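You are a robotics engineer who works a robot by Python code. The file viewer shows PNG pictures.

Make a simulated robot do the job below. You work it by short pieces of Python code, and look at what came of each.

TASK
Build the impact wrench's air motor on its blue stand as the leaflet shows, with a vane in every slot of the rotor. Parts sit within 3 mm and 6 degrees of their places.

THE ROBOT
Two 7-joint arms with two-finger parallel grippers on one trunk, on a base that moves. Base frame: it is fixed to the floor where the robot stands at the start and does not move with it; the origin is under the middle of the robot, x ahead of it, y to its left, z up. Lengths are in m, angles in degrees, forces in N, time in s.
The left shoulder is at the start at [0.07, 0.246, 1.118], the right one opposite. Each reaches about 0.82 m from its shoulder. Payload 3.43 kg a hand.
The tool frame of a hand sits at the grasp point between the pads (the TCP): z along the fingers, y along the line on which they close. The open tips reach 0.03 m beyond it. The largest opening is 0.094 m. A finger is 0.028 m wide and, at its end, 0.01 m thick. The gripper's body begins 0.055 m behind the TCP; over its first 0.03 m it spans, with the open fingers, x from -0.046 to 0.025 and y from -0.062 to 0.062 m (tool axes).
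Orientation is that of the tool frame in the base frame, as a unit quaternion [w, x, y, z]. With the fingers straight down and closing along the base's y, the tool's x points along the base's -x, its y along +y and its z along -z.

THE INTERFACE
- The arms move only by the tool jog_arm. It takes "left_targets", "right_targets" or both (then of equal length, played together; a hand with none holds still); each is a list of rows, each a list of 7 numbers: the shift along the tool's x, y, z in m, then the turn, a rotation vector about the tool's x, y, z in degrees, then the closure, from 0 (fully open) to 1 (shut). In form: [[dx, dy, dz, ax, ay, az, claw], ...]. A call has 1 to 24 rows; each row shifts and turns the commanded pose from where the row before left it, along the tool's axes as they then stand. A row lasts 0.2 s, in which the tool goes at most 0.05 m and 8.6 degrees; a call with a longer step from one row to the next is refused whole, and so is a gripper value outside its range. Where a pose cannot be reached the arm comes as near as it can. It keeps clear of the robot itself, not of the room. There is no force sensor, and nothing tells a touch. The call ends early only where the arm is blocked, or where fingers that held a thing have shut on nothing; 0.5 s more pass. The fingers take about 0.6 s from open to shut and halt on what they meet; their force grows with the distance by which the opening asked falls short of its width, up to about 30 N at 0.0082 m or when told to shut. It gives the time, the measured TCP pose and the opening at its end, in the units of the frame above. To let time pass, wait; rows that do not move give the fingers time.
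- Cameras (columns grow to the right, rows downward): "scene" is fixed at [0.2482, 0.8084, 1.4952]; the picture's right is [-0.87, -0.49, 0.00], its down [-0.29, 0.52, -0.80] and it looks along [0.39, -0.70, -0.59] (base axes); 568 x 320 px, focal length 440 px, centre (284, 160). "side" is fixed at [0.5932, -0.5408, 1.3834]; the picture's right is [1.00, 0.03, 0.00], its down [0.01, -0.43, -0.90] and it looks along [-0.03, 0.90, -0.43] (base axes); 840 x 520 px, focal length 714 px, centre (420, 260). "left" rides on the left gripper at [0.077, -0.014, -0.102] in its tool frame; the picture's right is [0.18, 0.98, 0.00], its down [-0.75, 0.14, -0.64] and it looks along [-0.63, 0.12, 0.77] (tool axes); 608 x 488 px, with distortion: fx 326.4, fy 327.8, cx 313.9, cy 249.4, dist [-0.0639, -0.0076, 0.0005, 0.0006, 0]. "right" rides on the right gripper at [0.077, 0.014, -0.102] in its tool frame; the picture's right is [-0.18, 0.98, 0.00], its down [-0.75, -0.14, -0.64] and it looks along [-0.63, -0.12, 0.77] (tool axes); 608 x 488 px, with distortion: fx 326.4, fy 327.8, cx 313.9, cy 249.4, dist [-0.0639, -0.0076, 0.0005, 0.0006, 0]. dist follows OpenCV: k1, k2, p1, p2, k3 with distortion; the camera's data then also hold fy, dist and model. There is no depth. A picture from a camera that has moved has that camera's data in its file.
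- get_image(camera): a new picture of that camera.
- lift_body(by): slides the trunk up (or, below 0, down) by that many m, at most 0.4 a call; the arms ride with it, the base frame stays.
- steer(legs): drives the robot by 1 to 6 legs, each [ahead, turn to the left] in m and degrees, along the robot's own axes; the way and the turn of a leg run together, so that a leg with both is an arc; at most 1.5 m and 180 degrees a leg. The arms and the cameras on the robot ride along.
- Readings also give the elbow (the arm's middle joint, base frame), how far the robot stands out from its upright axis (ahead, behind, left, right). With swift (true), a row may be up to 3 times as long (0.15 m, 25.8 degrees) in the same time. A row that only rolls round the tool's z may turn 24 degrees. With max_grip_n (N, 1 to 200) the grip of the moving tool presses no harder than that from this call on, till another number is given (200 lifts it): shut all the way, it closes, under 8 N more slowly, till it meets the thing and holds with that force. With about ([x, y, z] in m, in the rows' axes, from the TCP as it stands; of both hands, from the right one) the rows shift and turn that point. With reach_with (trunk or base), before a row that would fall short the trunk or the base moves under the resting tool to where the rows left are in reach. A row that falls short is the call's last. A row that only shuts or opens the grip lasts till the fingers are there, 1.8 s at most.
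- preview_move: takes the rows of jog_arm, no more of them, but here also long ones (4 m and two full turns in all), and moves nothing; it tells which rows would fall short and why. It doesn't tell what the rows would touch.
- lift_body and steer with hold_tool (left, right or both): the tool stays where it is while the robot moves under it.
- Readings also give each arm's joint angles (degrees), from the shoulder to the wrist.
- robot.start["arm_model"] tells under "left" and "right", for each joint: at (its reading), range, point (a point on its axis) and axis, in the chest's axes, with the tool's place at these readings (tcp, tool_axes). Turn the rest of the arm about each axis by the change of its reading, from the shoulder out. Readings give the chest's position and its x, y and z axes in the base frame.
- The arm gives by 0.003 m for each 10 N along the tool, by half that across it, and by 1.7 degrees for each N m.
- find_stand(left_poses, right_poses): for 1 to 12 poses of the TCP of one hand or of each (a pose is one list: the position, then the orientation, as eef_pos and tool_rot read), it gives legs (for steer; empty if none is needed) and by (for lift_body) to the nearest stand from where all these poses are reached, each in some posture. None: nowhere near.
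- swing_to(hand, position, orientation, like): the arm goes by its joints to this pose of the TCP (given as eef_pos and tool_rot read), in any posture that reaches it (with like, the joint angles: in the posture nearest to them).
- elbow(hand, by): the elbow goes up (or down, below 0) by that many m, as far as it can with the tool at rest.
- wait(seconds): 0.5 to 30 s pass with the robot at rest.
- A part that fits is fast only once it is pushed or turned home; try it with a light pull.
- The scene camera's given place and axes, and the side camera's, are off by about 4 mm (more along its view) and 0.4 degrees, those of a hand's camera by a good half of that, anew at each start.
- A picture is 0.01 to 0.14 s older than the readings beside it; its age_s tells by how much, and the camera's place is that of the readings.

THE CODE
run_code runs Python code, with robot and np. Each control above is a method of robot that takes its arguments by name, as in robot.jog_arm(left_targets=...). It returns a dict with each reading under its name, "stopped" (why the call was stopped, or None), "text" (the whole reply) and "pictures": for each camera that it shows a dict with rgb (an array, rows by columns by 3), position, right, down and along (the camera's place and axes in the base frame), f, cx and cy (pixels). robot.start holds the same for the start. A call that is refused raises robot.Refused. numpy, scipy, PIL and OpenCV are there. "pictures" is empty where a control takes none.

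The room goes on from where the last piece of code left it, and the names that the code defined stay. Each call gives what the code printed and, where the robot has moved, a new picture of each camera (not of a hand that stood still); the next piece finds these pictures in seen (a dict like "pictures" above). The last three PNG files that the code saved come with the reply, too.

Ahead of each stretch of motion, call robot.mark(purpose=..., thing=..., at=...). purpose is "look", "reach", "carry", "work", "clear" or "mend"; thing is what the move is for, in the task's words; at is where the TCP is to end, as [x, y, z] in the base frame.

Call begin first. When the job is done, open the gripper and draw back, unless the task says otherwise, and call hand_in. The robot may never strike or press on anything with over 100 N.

Request:
begin()

```text
The code runs in /workdir/runs/start0.
clock: 0.0
left_eef_pos: [0.4967, 0.3132, 1.1905]
left_tool_rot: [-0.001, 0.0, 1.0, 0.0]
left_finger_gap: 0.0939
left_joint angles: [166.6, 1.1, -9.6, 83.7, 31.8, -99.7, 21.0]
left_elbow: [0.167, 0.2553, 1.3916]
right_eef_pos: [0.3521, -0.0657, 1.1392]
right_tool_rot: [0.0, 0.001, 1.0, 0.0]
right_finger_gap: 0.0939
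right_joint angles: [145.0, 32.6, 71.6, 113.0, 103.6, 105.3, -141.7]
right_elbow: [0.2268, -0.3791, 1.324]
trunk travel left (down, up): [-0.698, 0.142]
robot x, y, heading: [0.0025, 0.0035, 0.0]
stands out: [0.55, 0.272, 0.375, 0.447]
chest position: [0.0007, 0.0004, 1.1179]
chest axes: [[1.0, 0.0, -0.0001], [0.0, 1.0, 0.0], [0.0001, 0.0, 1.0]]
at 0 s; pictures: scene, right, left, side
```

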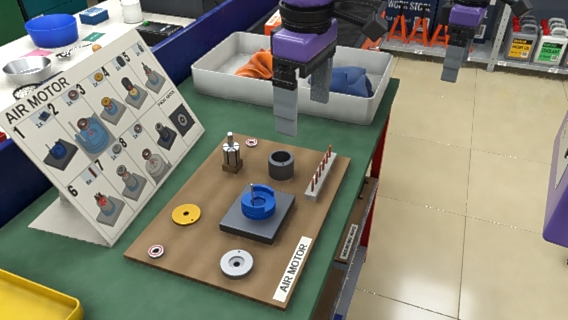

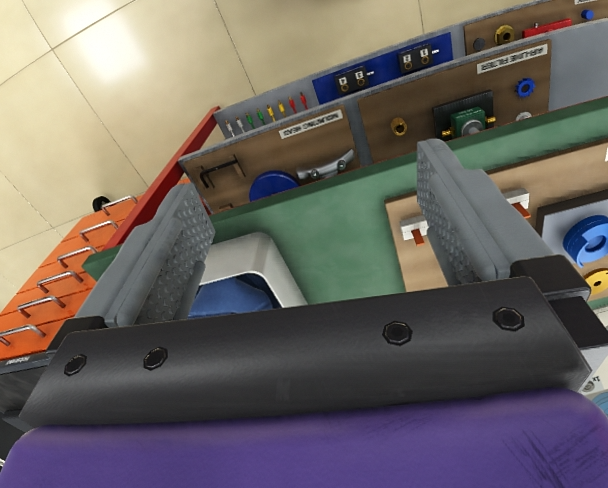

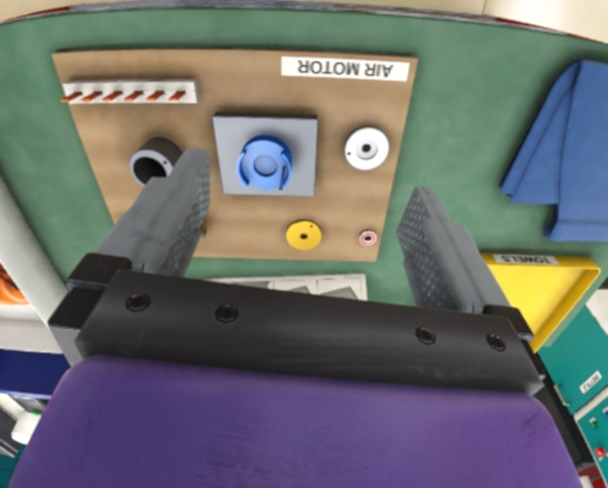

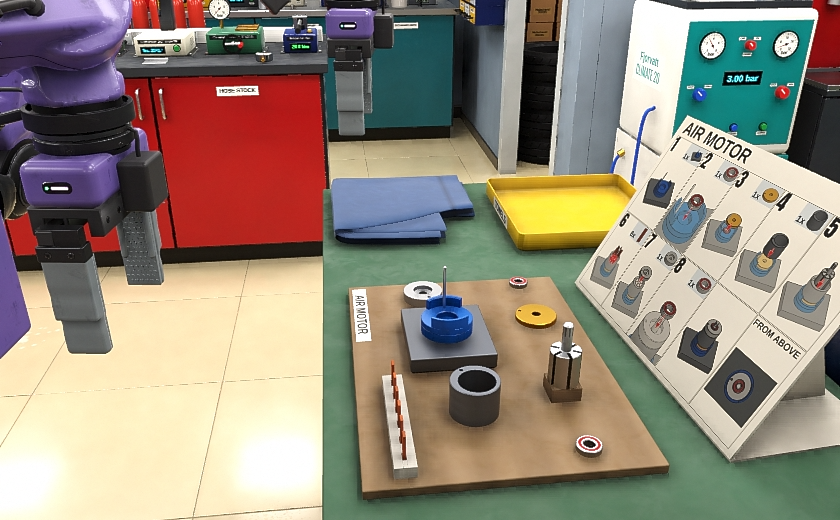

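```python
import cv2, os
from PIL import Image
print(robot.start.keys())
print(robot.start['text'])
print(robot.start['arm_model'])
P0=robot.start['pictures']
for k,v in P0.items():
    print(k,{a:(b if a!='rgb' else b.shape) for a,b in v.items()})
def crop(p,box,s,name):
    im=p['rgb'] if isinstance(p,dict) else p
    x0,y0,x1,y1=box
    c=cv2.resize(im[y0:y1,x0:x1],None,fx=s,fy=s,interpolation=cv2.INTER_CUBIC)
    Image.fromarray(c).save(name)
crop(P0['scene'],(0,20,220,260),5,'a.png')
crop(P0['side'],(560,100,840,470),4,'b.png')
crop(P0['side'],(340,250,680,510),4,'c.png')
```

```text
dict_keys(['stopped', 'text', 'clock', 'left_eef_pos', 'left_tool_rot', 'left_finger_gap', 'left_joint angles', 'left_elbow', 'right_eef_pos', 'right_tool_rot', 'right_finger_gap', 'right_joint angles', 'right_elbow', 'trunk travel left (down, up)', 'robot x, y, heading', 'stands out', 'chest position', 'chest axes', 'pictures', 'arm_model'])
clock: 0.0
left_eef_pos: [0.4967, 0.3132, 1.1905]
left_tool_rot: [-0.001, 0.0, 1.0, 0.0]
left_finger_gap: 0.0939
left_joint angles: [166.6, 1.1, -9.6, 83.7, 31.8, -99.7, 21.0]
left_elbow: [0.167, 0.2553, 1.3916]
right_eef_pos: [0.3521, -0.0657, 1.1392]
right_tool_rot: [0.0, 0.001, 1.0, 0.0]
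right_finger_gap: 0.0939
right_joint angles: [145.0, 32.6, 71.6, 113.0, 103.6, 105.3, -141.7]
right_elbow: [0.2268, -0.3791, 1.324]
trunk travel left (down, up): [-0.698, 0.142]
robot x, y, heading: [0.0025, 0.0035, 0.0]
stands out: [0.55, 0.272, 0.375, 0.447]
chest position: [0.0007, 0.0004, 1.1179]
chest axes: [[1.0, 0.0, -0.0001], [0.0, 1.0, 0.0], [0.0001, 0.0, 1.0]]
{'left': {'at': [166.59, 1.11, -9.56, 83.69, 31.81, -99.7, 20.96], 'range': [[-66.0, 170.0], [-23.0, 147.0], [-147.0, 147.0], [2.0, 144.0], [-164.0, 164.0], [-164.0, 164.0], [-172.0, 172.0]], 'point': [[0.0699, 0.177, 0.0001], [0.0699, 0.2462, 0.0001], [0.09, 0.2479, 0.0846], [0.1654, 0.2568, 0.2748], [0.2738, 0.2747, 0.291], [0.4963, 0.3127, 0.2629], [0.4963, 0.3127, 0.2079]], 'axis': [[0.0, -1.0, 0.0], [-0.9728, 0.0, 0.2319], [-0.2318, -0.0194, -0.9726], [-0.166, 0.9859, 0.0199], [-0.9782, -0.1672, 0.1235], [-0.31, -0.8086, 0.5], [-0.0003, -0.0001, 1.0]], 'slides': [False, False, False, False, False, False, False], 'tcp': [0.4963, 0.3128, 0.0729], 'tool_axes': [[-1.0, 0.0, -0.0003], [0.0, 1.0, 0.0001], [0.0003, 0.0001, -1.0]]}, 'right': {'at': [145.04, 32.56, 71.56, 113.03, 103.59, 105.26, -141.75], 'range': [[-66.0, 170.0], [-23.0, 147.0], [-147.0, 147.0], [2.0, 144.0], [-164.0, 164.0], [-164.0, 164.0], [-172.0, 172.0]], 'point': [[0.0699, -0.1771, 0.0001], [0.0699, -0.2463, 0.0001], [0.1118, -0.2931, 0.0601], [0.226, -0.3784, 0.2071], [0.2797, -0.2825, 0.2232], [0.3523, -0.0673, 0.2114], [0.3523, -0.0673, 0.1564]], 'axis': [[0.0, -1.0, 0.0], [0.8197, 0.0, -0.5728], [0.4828, -0.5382, 0.6908], [-0.68, 0.2666, 0.683], [0.3189, 0.9464, -0.052], [-0.5345, 0.6811, -0.5003], [0.001, 0.0005, -1.0]], 'slides': [False, False, False, False, False, False, False], 'tcp': [0.3524, -0.0672, 0.0214], 'tool_axes': [[-1.0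, 0.0016, -0.001], [0.0016, 1.0, 0.0005], [0.001, 0.0005, -1.0]]}}
scene {'position': array([0.2482, 0.8084, 1.4952]), 'right': array([-0.8725, -0.4886,  0.    ]), 'down': array([-0.2902,  0.5183, -0.8045]), 'along': array([ 0.3931, -0.7019, -0.594 ]), 'f': 439.6, 'cx': 284.0, 'cy': 160.0, 'age_s': 0.1, 'rgb': (320, 568, 3)}
right {'position': array([ 0.2748, -0.0532,  1.2399]), 'right': array([0.1857, 0.9826, 0.0014]), 'down': array([ 0.7539, -0.1433,  0.6412]), 'along': array([ 0.6302, -0.1179, -0.7674]), 'f': 326.4, 'cx': 313.9, 'cy': 249.4, 'fy': 327.8, 'dist': array([-0.0639, -0.0076,  0.0005,  0.0006,  0.    ]), 'model': 'radial', 'age_s': 0.039, 'rgb': (488, 608, 3)}
left {'position': array([0.4212, 0.2965, 1.293 ]), 'right': array([-1.844e-01,  9.828e-01,  7.000e-04]), 'down': array([0.7533, 0.1408, 0.6424]), 'along': array([ 0.6312,  0.119 , -0.7664]), 'f': 326.4, 'cx': 313.9, 'cy': 249.4, 'fy': 327.8, 'dist': array([-0.0639, -0.0076,  0.0005,  0.0006,  0.    ]), 'model': 'radial', 'age_s': 0.044, 'rgb': (488, 608, 3)}
side {'position': array([ 0.5932, -0.5408,  1.3834]), 'right': array([0.9996, 0.0278, 0.    ]), 'down': array([ 0.0119, -0.4275, -0.9039]), 'along': array([-0.0251,  0.9036, -0.4277]), 'f': 714.3, 'cx': 420.0, 'cy': 260.0, 'age_s': 0.093, 'rgb': (520, 840, 3)}
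at 0 s; pictures: a.png, b.png, c.png
```

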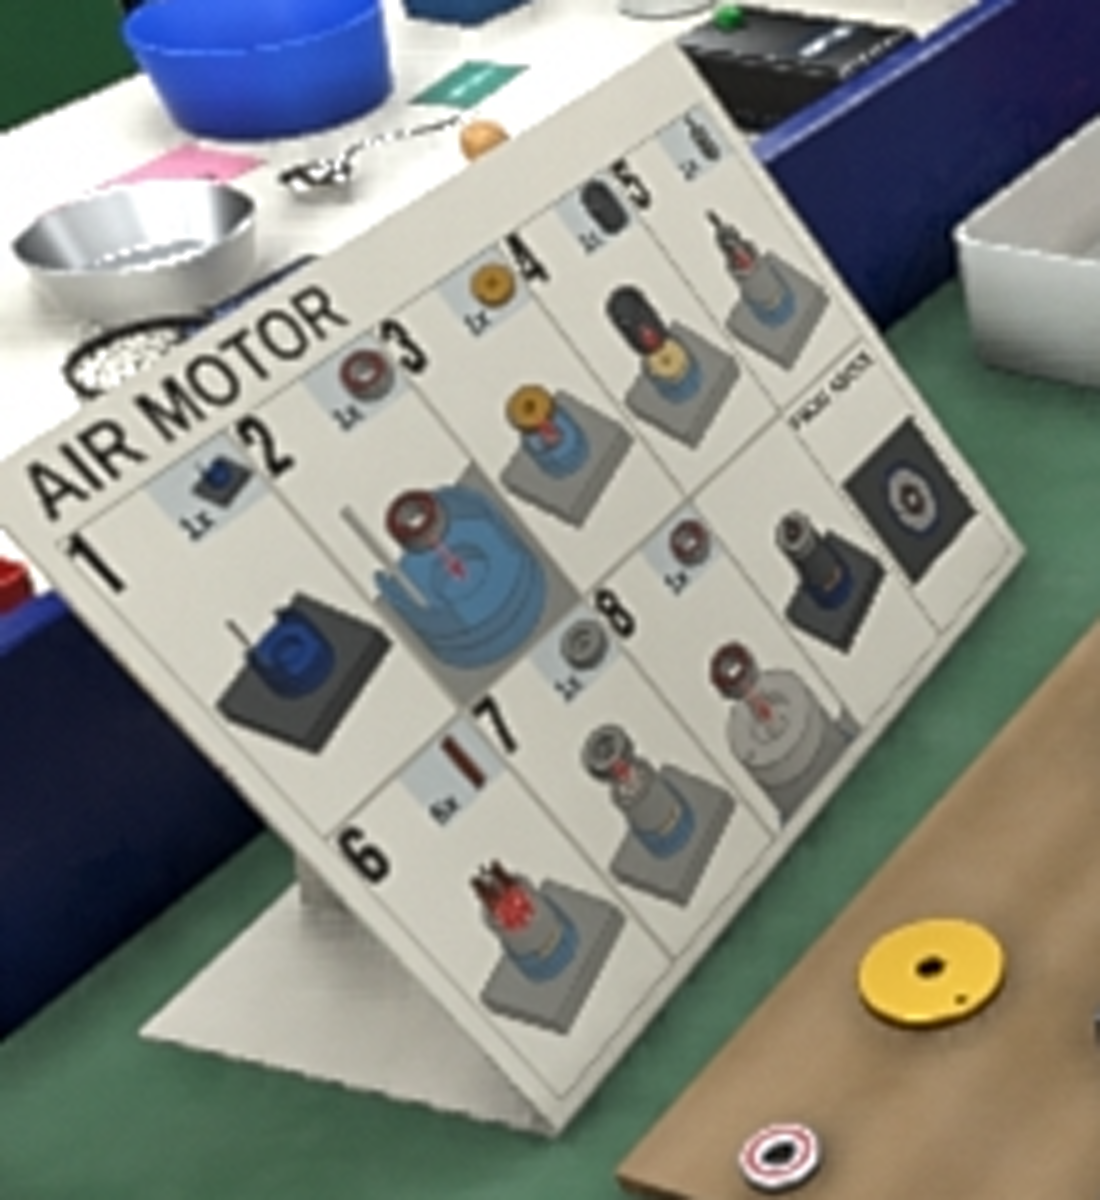

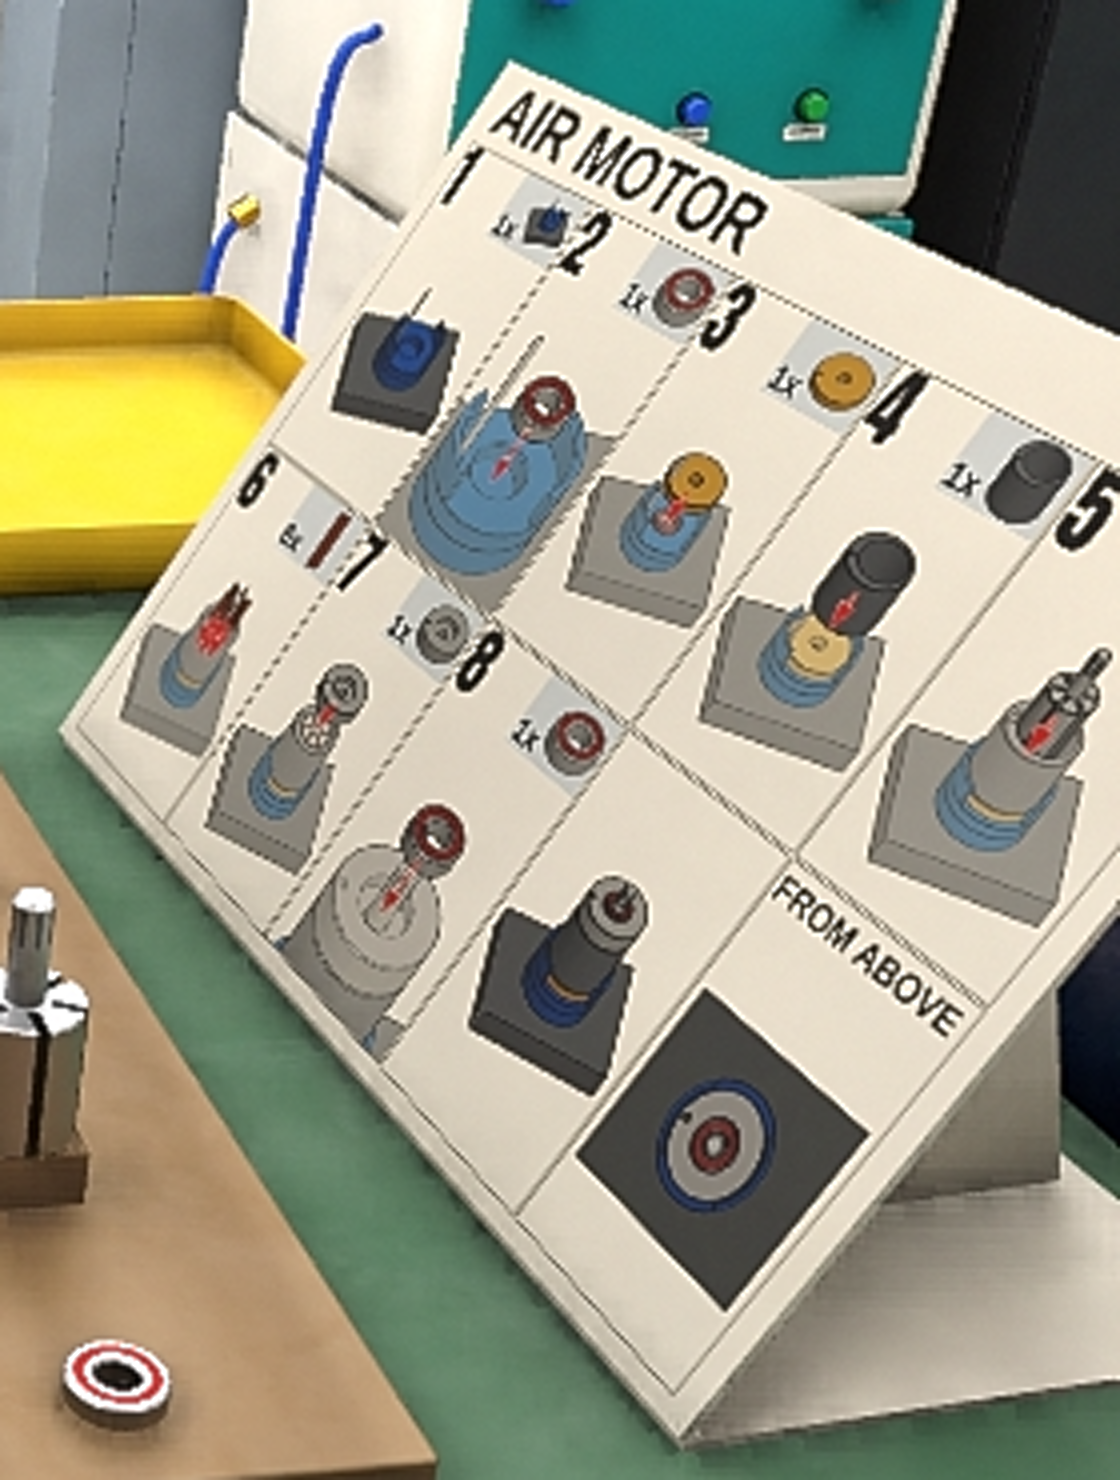

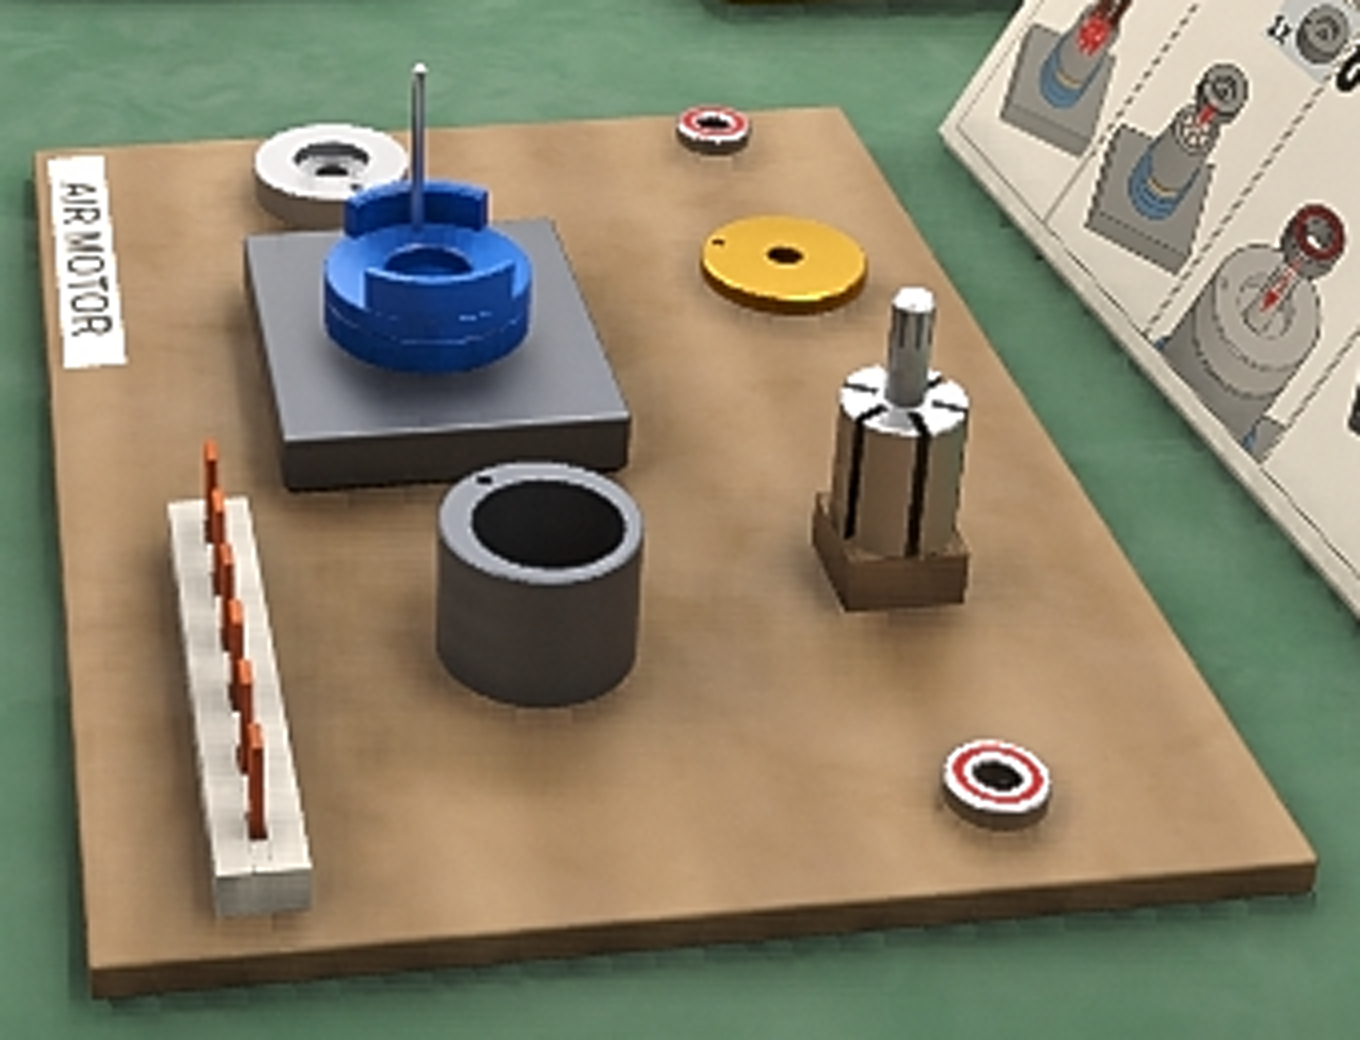

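```python
def grab(cam,n=1):
    ps=[robot.get_image(camera=cam)['pictures'][cam] for i in range(n)]
    p=dict(ps[-1]); p['rgb']=np.mean([q['rgb'].astype(float) for q in ps],0).round().astype(np.uint8)
    if n>1: print(cam,'diff',np.abs(ps[0]['rgb'].astype(float)-ps[1]['rgb']).mean())
    return p
S0=grab('side',4); C0=grab('scene',4); L0=grab('left',4); R0=grab('right',4)
crop(L0,(40,40,430,280),4,'a.png')
crop(C0,(115,120,360,315),6,'b.png')
# leaflet
src=np.float32([[560+510/4,100+62/4],[560+683/4,100+1447/4],[560+58/4,100+738/4]])
crop(R0,(380,150,608,330),5,'c.png')
```

```text
side diff 0.9017551892551893
scene diff 0.8885324970657277
left diff 16.698716566005178
right diff 5.37505055543572
at 0 s; pictures: a.png, b.png, c.png
```

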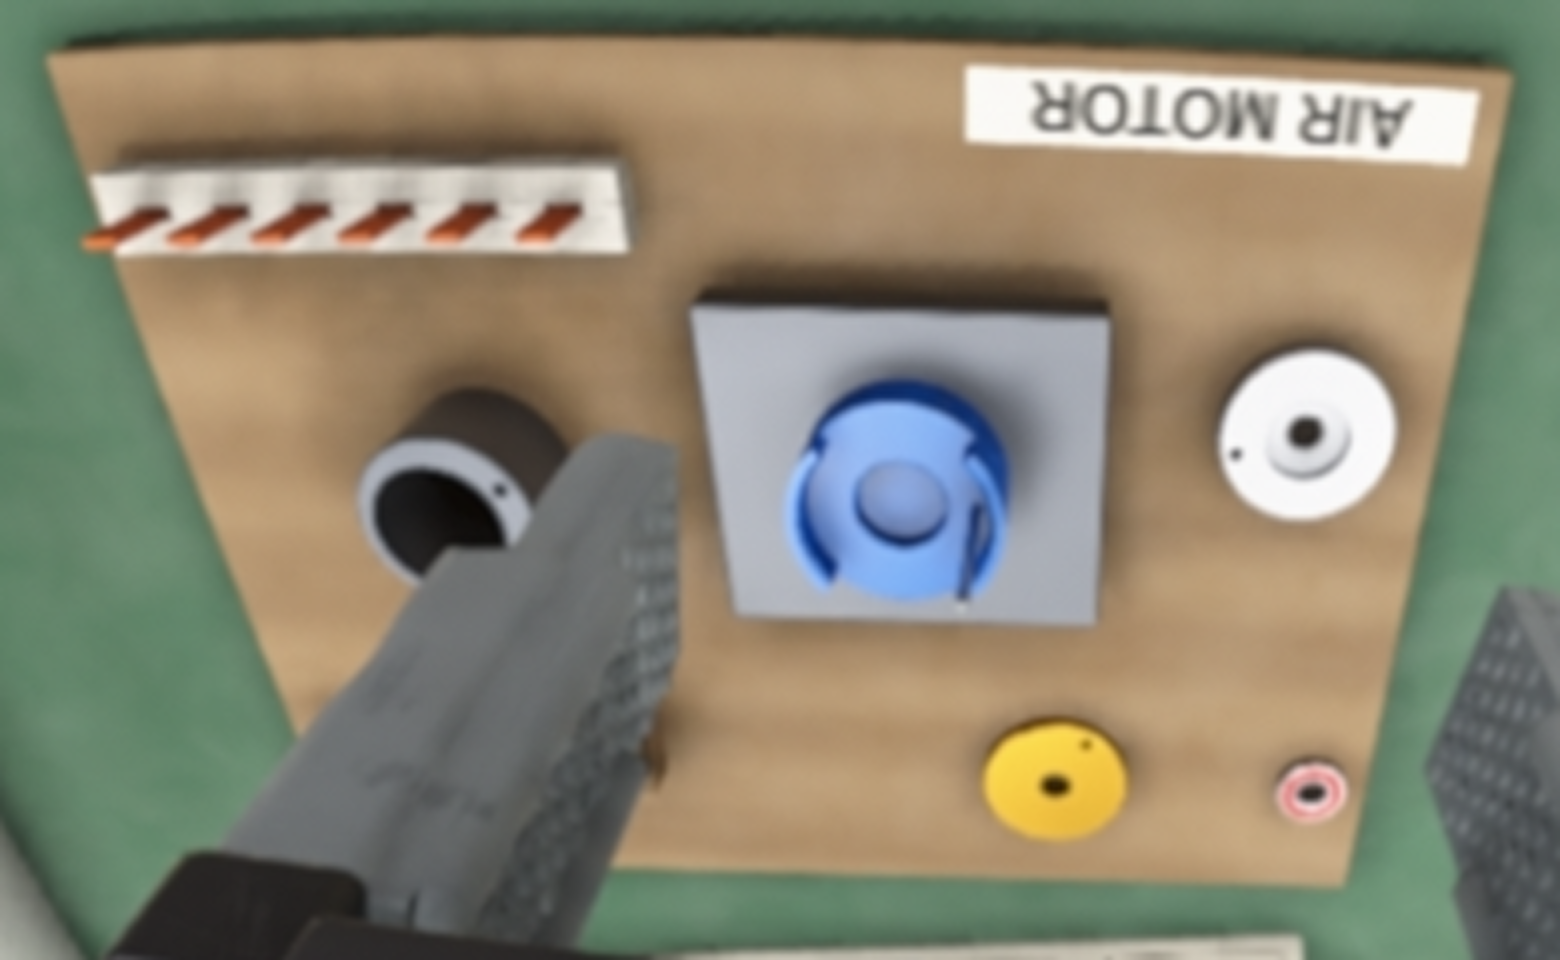

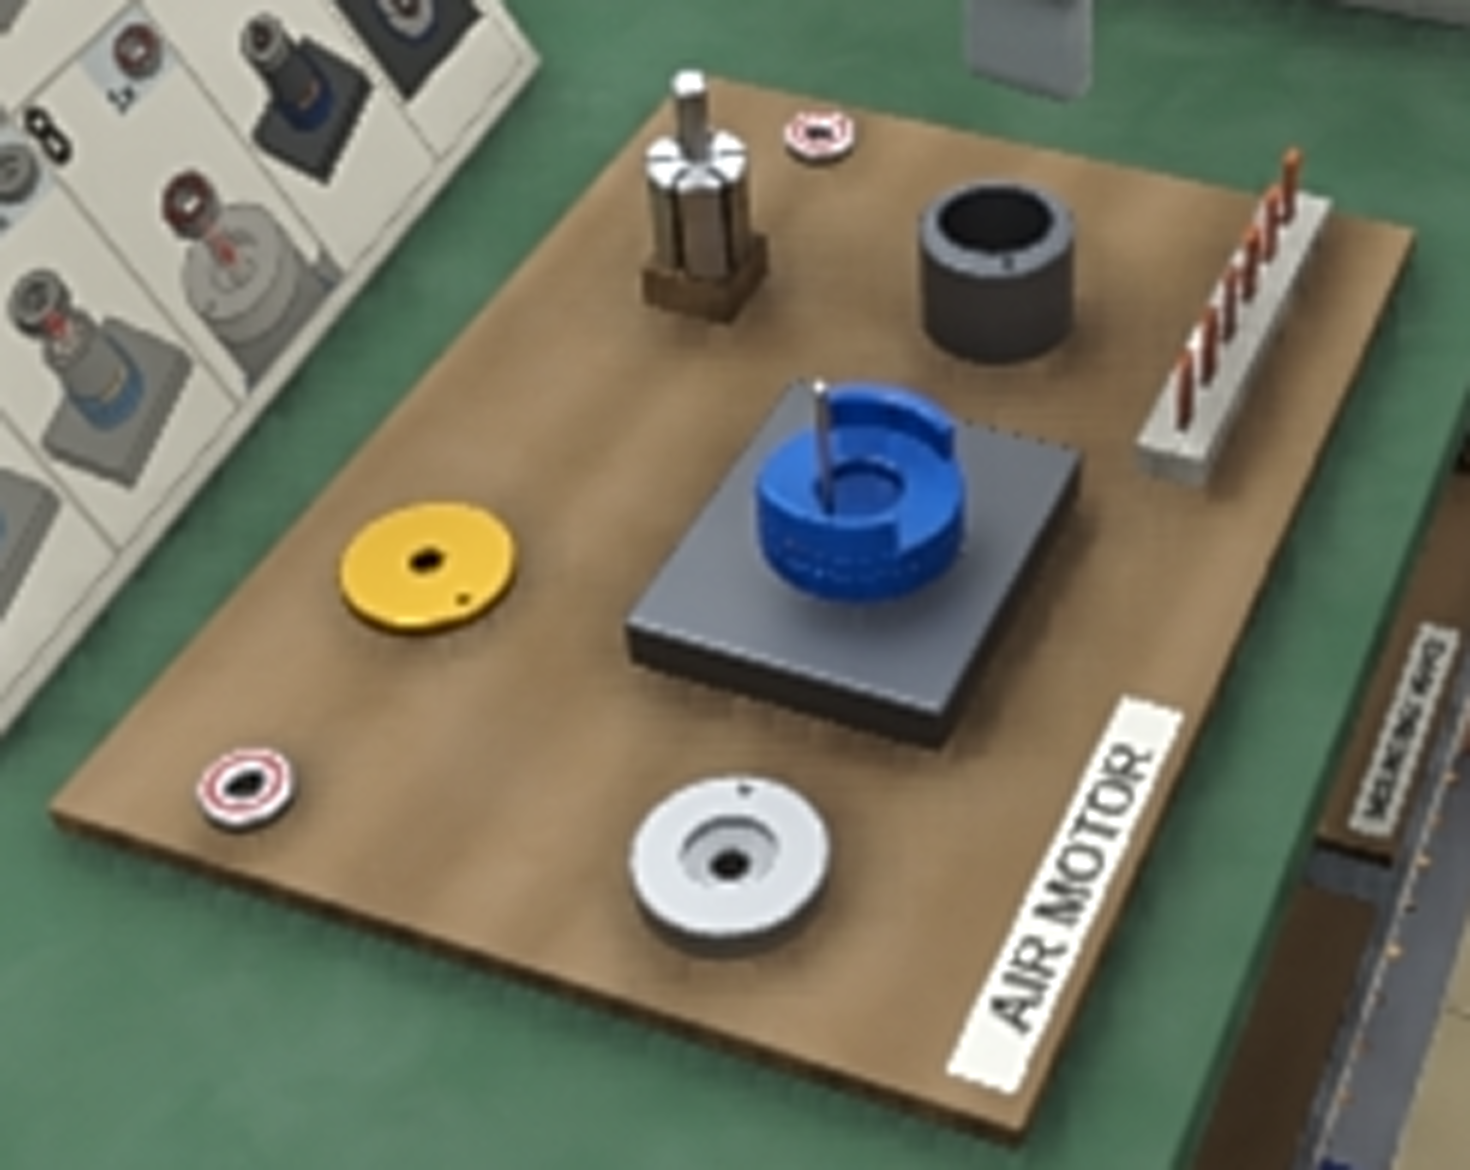

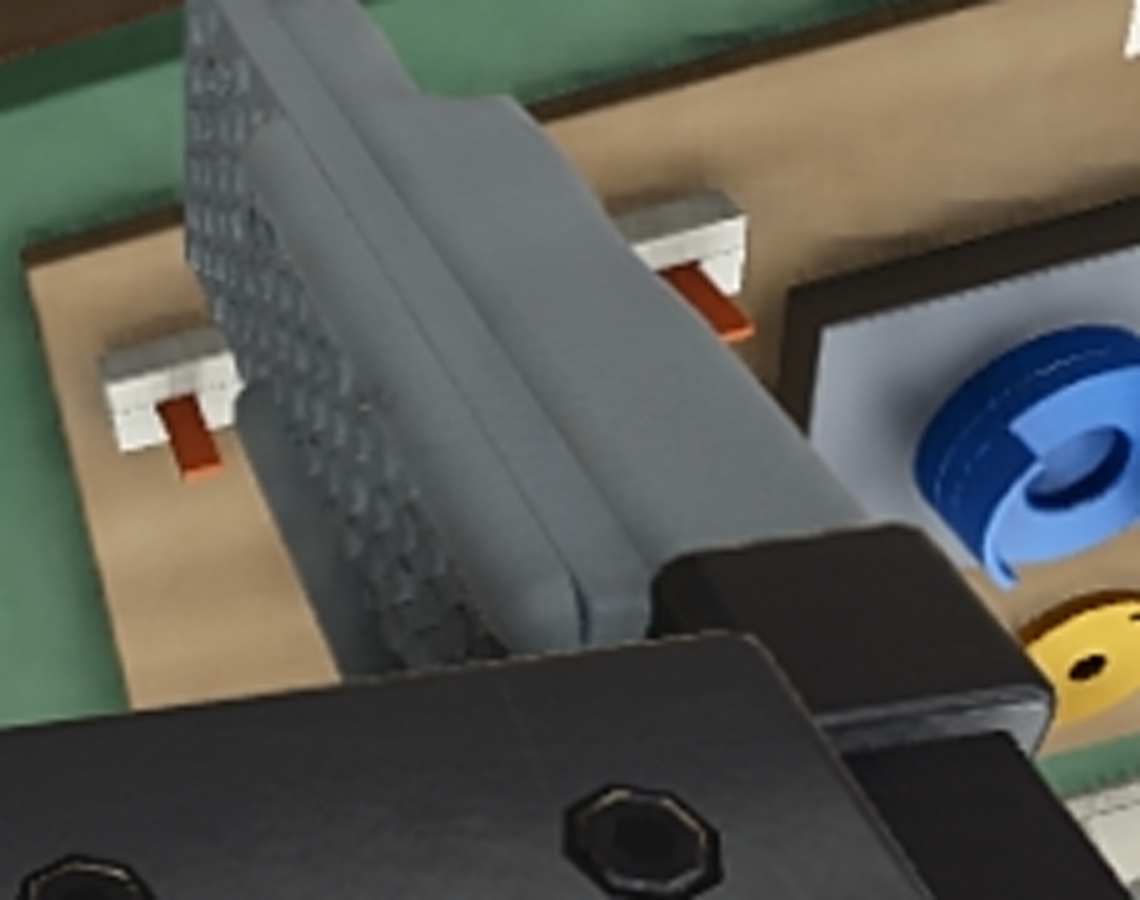

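```python
from scipy.spatial.transform import Rotation as Rot
from scipy.optimize import least_squares
np.set_printoptions(precision=4,suppress=True,linewidth=160)
class Cam:
    def __init__(s,p,R=None,t=None):
        s.p=p
        if R is None:
            R=np.stack([p['right'],p['down'],p['along']],1); u,_,v=np.linalg.svd(R); R=u@v
            t=np.array(p['position'],float)
        s.R=R; s.t=t; s.fx=p['f']; s.fy=p.get('fy',p['f']); s.cx=p['cx']; s.cy=p['cy']
        s.d=np.array(p.get('dist',np.zeros(5)),float)
        s.K=np.array([[s.fx,0,s.cx],[0,s.fy,s.cy],[0,0,1]])
    def proj(s,X):
        X=np.asarray(X,float); Y=(X-s.t)@s.R
        x=Y[...,0]/Y[...,2]; y=Y[...,1]/Y[...,2]; r2=x*x+y*y
        k1,k2,p1,p2,k3=s.d; q=1+k1*r2+k2*r2**2+k3*r2**3
        xd=x*q+2*p1*x*y+p2*(r2+2*x*x); yd=y*q+p1*(r2+2*y*y)+2*p2*x*y
        return np.stack([s.fx*xd+s.cx,s.fy*yd+s.cy],-1)
    def ray(s,uv):
        uv=np.asarray(uv,float); sh=uv.shape[:-1]
        n=cv2.undistortPointsIter(uv.reshape(-1,1,2),s.K,s.d,None,None,(3,50,1e-10)).reshape(-1,2)
        d=np.c_[n,np.ones(len(n))]@s.R.T; d/=np.linalg.norm(d,axis=1)[:,None]
        return d.reshape(sh+(3,))
    def atz(s,uv,z):
        d=s.ray(uv); return s.t+d*((z-s.t[2])/d[...,2])[...,None]
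def tri(obs):
    A=np.zeros((3,3)); b=np.zeros(3)
    for c,uv in obs:
        d=c.ray(uv); M=np.eye(3)-np.outer(d,d); A+=M; b+=M@c.t
    X=np.linalg.solve(A,b)
    return X,[np.round(c.proj(X)-uv,1) for c,uv in obs]
cS,cC,cL,cR=Cam(S0),Cam(C0),Cam(L0),Cam(R0)
fs=lambda x,y:np.array([340+x/4,250+y/4]); fc=lambda x,y:np.array([115+x/6,120+y/6]); fl=lambda x,y:np.array([40+x/4,40+y/4]); fr=lambda x,y:np.array([380+x/5,150+y/5])
pts={
'b_nr':[(cS,fs(92,968)),(cC,fc(1415,232)),(cL,fl(48,57)),(cR,fr(25,270))],
'b_nl':[(cS,fs(35,153)),(cC,fc(1022,1125)),(cL,fl(1513,75))],
'b_fl':[(cS,fs(838,107)),(cC,fc(50,806)),(cL,fl(1347,886))],
'b_fr':[(cS,fs(1317,858)),(cC,fc(700,75))],
'p_nr':[(cS,fs(283,440)),(cC,fc(1082,452)),(cL,fl(692,307)),(cR,fr(824,327))],
'p_nl':[(cS,fs(245,238)),(cC,fc(944,712)),(cL,fl(1110,319))],
'p_fl':[(cS,fs(552,219)),(cC,fc(626,622)),(cL,fl(1096,625))],
'p_fr':[(cS,fs(630,416)),(cL,fl(736,614))],
'pin':[(cS,fs(419,67)),(cC,fc(820,385)),(cL,fl(962,606))],
'gold':[(cS,fs(784,256)),(cC,fc(426,560)),(cL,fl(1055,785))],
'goldh':[(cS,fs(718,242)),(cC,fc(462,600)),(cL,fl(1086,745))],
'brgA':[(cS,fs(713,123)),(cC,fc(245,783)),(cL,fl(1311,793))],
'brgB':[(cS,fs(997,774)),(cC,fc(819,131))],
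'whiteh':[(cS,fs(356,187)),(cC,fc(745,790)),(cL,fl(1236,454))],
'white':[(cS,fs(331,159)),(cC,fc(730,853)),(cL,fl(1308,437))],
'cylh':[(cS,fs(485,481)),(cC,fc(1008,263)),(cL,fl(500,490))],
'cyl':[(cS,fs(541,522)),(cC,fc(997,231))],
'rotortip':[(cS,fs(914,298)),(cC,fc(689,82))],
'v1':[(cS,fs(210,445)),(cC,fc(1187,358)),(cL,fl(533,238)),(cR,fr(737,333))],
'v6':[(cS,fs(256,731)),(cC,fc(1293,153)),(cL,fl(98,243)),(cR,fr(203,472))],
'pocket':[(cS,fs(428,265)),(cC,fc(862,487)),(cL,fl(901,503))],
}
X0={}
for k,o in pts.items():
    X0[k],r=tri(o); print(k,X0[k],r)
```

```text
b_nr [ 0.5223 -0.0027  0.8739] [array([0.4, 0.4]), array([-0.8,  1.3]), array([-2.8, -4.6]), array([0.6, 3.5])]
b_nl [0.4599 0.4272 0.8753] [array([1.9, 0.4]), array([-0.4, -0.9]), array([ 1.8, -3.6])]
b_fl [0.7714 0.4745 0.876 ] [array([1. , 0.1]), array([ 1. , -0.1]), array([0.9, 0.2])]
b_fr [0.8334 0.0408 0.8782] [array([-0.4,  0.2]), array([-0.1, -0.1])]
p_nr [0.5618 0.2008 0.8972] [array([ 0.5, -0.8]), array([-0.1,  1.2]), array([-0.2, -3.9]), array([-0.9,  3.8])]
p_nl [0.5448 0.3248 0.8976] [array([ 1.2, -0.2]), array([-0.5, -0.6]), array([ 0.4, -2.6])]
p_fl [0.6512 0.3409 0.8977] [array([ 0.8, -0. ]), array([ 0.3, -0.3]), array([ 0.6, -0.5])]
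p_fr [0.6695 0.2161 0.8974] [array([ 0.6, -0.4]), array([-0.1, -0.7])]
pin [0.6037 0.2939 0.98  ] [array([ 1.2, -0.7]), array([0.3, 0.1]), array([-0., -1.])]
gold [0.7337 0.3401 0.8849] [array([ 1.2, -0.3]), array([0.9, 0.2]), array([0.6, 0.1])]
goldh [0.7116 0.3488 0.8851] [array([ 1.3, -0.2]), array([ 0.9, -0.1]), array([ 0.8, -0.3])]
brgA [0.7192 0.4424 0.8842] [array([1.4, 0.3]), array([ 1.4, -0.3]), array([1.5, 0.1])]
brgB [0.7563 0.0629 0.8865] [array([ 1.1, -0.6]), array([0.5, 0.3])]
whiteh [0.583  0.375  0.8908] [array([1.5, 0.2]), array([ 0.4, -0.7]), array([ 1.3, -1.4])]
white [0.5733 0.3969 0.8903] [array([1.4, 0.4]), array([ 0.5, -0.8]), array([ 1.5, -1.2])]
cylh [0.6226 0.1457 0.9211] [array([ 1.1, -1.2]), array([-0.3,  0.7]), array([-1.6, -1.3])]
cyl [0.637  0.1263 0.9194] [array([ 0.4, -0.2]), array([0.2, 0.1])]
rotortip [0.743  0.1642 0.9719] [array([ 1. , -0.7]), array([0.5, 0.4])]
v1 [0.5418 0.1625 0.9197] [array([ 0.2, -0.4]), array([-0.1,  1.1]), array([-0.2, -4.2]), array([-0.7,  4.2])]
v6 [0.5614 0.0332 0.9194] [array([0.3, 0. ]), array([-0.5,  1.7]), array([-2.8, -3.6]), array([0.5, 3.6])]
pocket [0.6066 0.2704 0.9193] [array([ 0.6, -0.3]), array([-0.1, -0.1]), array([-0.1, -1. ])]
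at 0 s; pictures: none, as the robot has not moved
```

```python
print('edge',cS.atz([[323,200],[323,350],[323,510]],0.866))
print('edge C',cC.atz([[399,80],[355,200],[312,315]],0.866))
print('edge R',cR.atz([[220,222],[400,163],[600,105]],0.866))
def Rpsi(psi):
    a=np.radians(psi); x=np.array([np.cos(a),np.sin(a),0]); z=np.array([0,0,-1.]); return np.stack([x,np.cross(z,x),z],1)
def R2q(R):
    q=Rot.from_matrix(R).as_quat(); return [q[3],q[0],q[1],q[2]]
def q2R(q): return Rot.from_quat([q[1],q[2],q[3],q[0]]).as_matrix()
def pose(p,psi): return [float(v) for v in list(p)+R2q(Rpsi(psi))]
poses=[pose([.719,.442,.907],150),pose([.734,.340,.907],158),pose([.637,.126,.93],127),pose([.743,.164,.98],150),pose([.756,.063,.907],150),pose([.573,.397,.907],294),pose([.5614,.033,.94],98),pose([.607,.27,1.08],98),pose([.607,.27,.95],98)]
r=robot.find_stand(left_poses=poses); print(r['text'])
AM=robot.start['arm_model']['left']
def fk(q,AM=AM):
    R=np.eye(3); t=np.zeros(3); pts=[]
    for i in range(7):
        a=np.array(AM['axis'][i]); a=a/np.linalg.norm(a); p=np.array(AM['point'][i])
        Ri=Rot.from_rotvec(a*np.radians(q[i]-AM['at'][i])).as_matrix()
        pts.append(R@p+t)
        t=t+R@(p-Ri@p); R=R@Ri
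    return R@np.array(AM['tcp'])+t, R@np.array(AM['tool_axes']).T, np.array(pts)
lo,hi=np.array(AM['range']).T
def ik(p,R,q0):
    def f(q):
        a,b,_=fk(q); return np.r_[(a-p)*1000,Rot.from_matrix(b@R.T).as_rotvec()*300,(q-q0)*0.002]
    s=least_squares(f,np.clip(q0,lo+1e-3,hi-1e-3),bounds=(lo,hi)); return s.x,np.linalg.norm(s.fun[:6])
for d in [0.45,0.5,0.55,0.58,0.6,0.62,0.64]:
    print(d,ik(np.array([0.07+d,0.246,0.907-1.118]),Rpsi(150),np.array(AM['at'])))
```

```text
edge [[ 0.3551  0.8355  0.866 ]
 [ 0.441   0.2674  0.866 ]
 [ 0.4842 -0.0191  0.866 ]]
edge C [[ 0.5541 -0.4905  0.866 ]
 [ 0.4611  0.1165  0.866 ]
 [ 0.4168  0.4139  0.866 ]]
edge R [[ 0.5082 -0.2308  0.866 ]
 [ 0.4658  0.0193  0.866 ]
 [ 0.4297  0.2561  0.866 ]]
legs: [[0.15, 0.0], [0.0, -15.0]]
by: 0.0
0.45 (array([141.2827,   1.9016,   1.431 ,  99.2651,   9.2908, -49.0061, -14.6025]), np.float64(0.00011236751724295972))
0.5 (array([133.6331,   0.5062,   0.5371,  85.1398,  14.0942, -56.6287, -14.2691]), np.float64(8.938329197799462e-05))
0.55 (array([124.5184,  -0.7135,  -0.9023,  68.1972,  19.3935, -66.0669, -12.6799]), np.float64(6.513763486032631e-05))
0.58 (array([117.6345,  -1.1802,  -2.0042,  55.3576,  23.0643, -73.3887, -10.6692]), np.float64(7.784127853603767e-05))
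0.6 (array([111.7363,  -1.2836,  -2.8399,  44.3311,  26.058 , -79.7818,  -8.4725]), np.float64(0.00014164568841657258))
0.62 (array([102.6317,  -1.0141,  -3.7764,  27.2756,  30.5609, -89.8797,  -4.3382]), np.float64(0.0004644091456050093))
0.64 (array([ 93.9073,  -0.6582,  -6.16  ,  10.9155,  36.317 , -98.3526,  -0.4616]), np.float64(11.524046302910328))
at 0 s; pictures: scene, side
```

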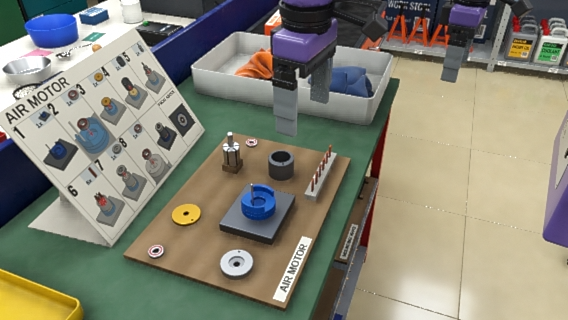

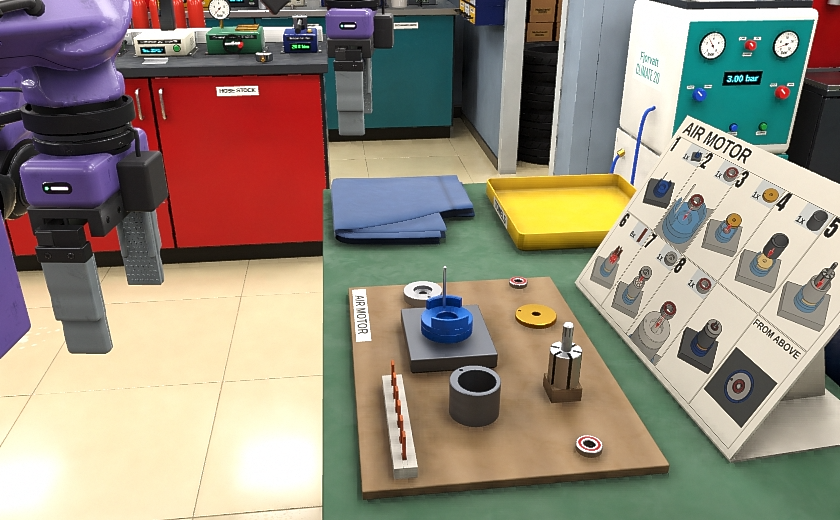

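```python
def tochest(p,psi,base,h):
    Rb=Rot.from_euler('z',base[2],degrees=True).as_matrix()
    return Rb.T@(np.array(p)-[base[0],base[1],h]), Rb.T@Rpsi(psi)
seq=[('brgB',[.756,.063,.91],130),('stand hi',[.607,.27,1.04],98),('stand',[.607,.27,.95],98),('gold',[.734,.34,.907],158),('cyl',[.637,.126,.93],127),('rotor',[.743,.164,.98],130),('stand hi2',[.607,.27,1.10],98),('v1',[.542,.163,.94],98),('v1hi',[.542,.163,1.05],98),('v6',[.561,.033,.94],98),('s0',[.607,.27,1.04],0),('s300',[.607,.27,1.04],300),('white',[.573,.397,.907],294),('white',[.573,.397,.907],114),('brgA',[.719,.442,.91],130)]
for h in [1.118,1.218]:
    print('h',h)
    for n,p,psi in seq:
        q0=np.array([140,10,0,90,10,-60,psi-160.]);
        q,e=ik(*tochest(p,psi,[0.08,-0.01,-15],h),q0); print(n,np.round(q),round(e,2))
```

```text
h 1.118
brgB [122.   1.   2.  63.  16. -70. -14.] 0.0
stand hi [168.  12. -19. 108.   9. -67. -65.] 0.0
stand [158.  15. -19. 112.   4. -50. -70.] 0.0
gold [132.  29. -12.  72.   6. -64. -12.] 0.0
cyl [147.   4.  -2. 104.  10. -50. -27.] 0.0
rotor [136.  11.  -3.  73.  14. -73. -21.] 0.0
stand hi2 [170.   3. -24. 103.  23. -78. -69.] 0.0
v1 [163.   4.  -6. 127.   7. -41. -61.] 0.0
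v1hi [170. -23. -19. 121.  49. -72. -79.] 8.31
v6 [155.  -7.  10. 114.  15. -47. -45.] 0.0
s0 [ 168.   12.  -19.  108.    9.  -67. -163.] 0.0
s300 [168.  12. -19. 108.   9. -67. 137.] 0.0
white [160.  28. -35. 110.  -3. -44. 109.] 0.0
white [160.  28. -35. 110.  -3. -44. -71.] 0.0
brgA [133.  39. -16.  65.   4. -69. -48.] 0.0
h 1.218
brgB [109.   1.   2.  57.  14. -60. -18.] 0.0
stand hi [157.  16. -19. 112.   3. -48. -71.] 0.0
stand [143.  19. -16. 110.  -1. -34. -74.] 0.0
gold [117.  30.  -7.  68.   5. -54. -17.] 0.0
cyl [132.   4.  -2. 101.   7. -36. -31.] 0.0
rotor [125.  11.  -3.  74.  11. -60. -26.] 0.0
stand hi2 [164.  14. -19. 110.   7. -59. -68.] 0.0
v1 [144.   5.  -5. 124.   4. -23. -66.] 0.0
v1hi [164.   4.  -6. 127.   8. -43. -60.] 0.0
v6 [139. -10.   8. 112.  13. -31. -51.] 0.0
s0 [ 157.   16.  -19.  112.    3.  -48. -169.] 0.0
s300 [157.  16. -19. 112.   3. -48. 131.] 0.0
white [144.  36. -29. 106.  -9. -30. 107.] 0.0
white [144.  36. -29. 106.  -9. -30. -73.] 0.0
brgA [117.  42.  -9.  60.   4. -59. -53.] 0.0
at 0 s; pictures: none, as the robot has not moved
```

```python
robot.mark(purpose="reach",thing="rear bearing",at=[0.641,0.164,1.19])
r=robot.steer(legs=[[0.08,-15]]); print(r['text'])
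r=robot.lift_body(by=0.08,hold_tool='left'); print(r['text'])
r=robot.get_image(camera='left'); print(r['text']); print({a:b for a,b in r['pictures']['left'].items() if a!='rgb'})
```

```text
clock: 1.7
left_eef_pos: [0.6396, 0.1644, 1.1891]
left_tool_rot: [-0.001, 0.129, 0.992, 0.0]
left_finger_gap: 0.0939
left_joint angles: [166.5, 1.2, -9.6, 83.6, 31.8, -99.7, 20.9]
left_elbow: [0.3047, 0.1947, 1.3899]
right_eef_pos: [0.4023, -0.1656, 1.1378]
right_tool_rot: [-0.001, 0.13, 0.992, 0.001]
right_finger_gap: 0.0939
right_joint angles: [145.0, 32.6, 71.5, 113.1, 103.6, 105.2, -141.7]
right_elbow: [0.1997, -0.4346, 1.3273]
trunk travel left (down, up): [-0.698, 0.142]
robot x, y, heading: [0.0763, -0.0137, -14.7]
stands out: [0.552, 0.272, 0.374, 0.448]
chest position: [0.0797, -0.0099, 1.1185]
chest axes: [[0.9666, -0.2562, -0.0012], [0.2562, 0.9666, 0.0006], [0.001, -0.0009, 1.0]]
clock: 3.5
left_eef_pos: [0.6386, 0.1664, 1.1901]
left_tool_rot: [0.0, 0.13, 0.992, 0.0]
left_finger_gap: 0.0939
left_joint angles: [164.0, 0.9, -9.9, 94.3, 25.8, -82.7, 13.3]
left_elbow: [0.3157, 0.1901, 1.4669]
right_eef_pos: [0.4032, -0.166, 1.2173]
right_tool_rot: [-0.001, 0.13, 0.992, 0.0]
right_finger_gap: 0.0939
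right_joint angles: [144.9, 32.5, 71.5, 113.1, 103.6, 105.1, -141.7]
right_elbow: [0.2038, -0.4333, 1.4064]
trunk travel left (down, up): [-0.778, 0.062]
robot x, y, heading: [0.0762, -0.0137, -14.8]
stands out: [0.546, 0.272, 0.375, 0.447]
chest position: [0.0787, -0.0115, 1.1965]
chest axes: [[0.9666, -0.2564, 0.0], [0.2564, 0.9666, 0.0], [0.0001, 0.0, 1.0]]
taken
{'position': array([0.5606, 0.1708, 1.2919]), 'right': array([0.0733, 0.9973, 0.0014]), 'down': array([ 0.7653, -0.0571,  0.6412]), 'along': array([ 0.6396, -0.0458, -0.7674]), 'f': 326.4, 'cx': 313.9, 'cy': 249.4, 'fy': 327.8, 'dist': array([-0.0639, -0.0076,  0.0005,  0.0006,  0.    ]), 'model': 'radial', 'age_s': 0.044}
at 4 s; pictures: scene, right, left, side
```

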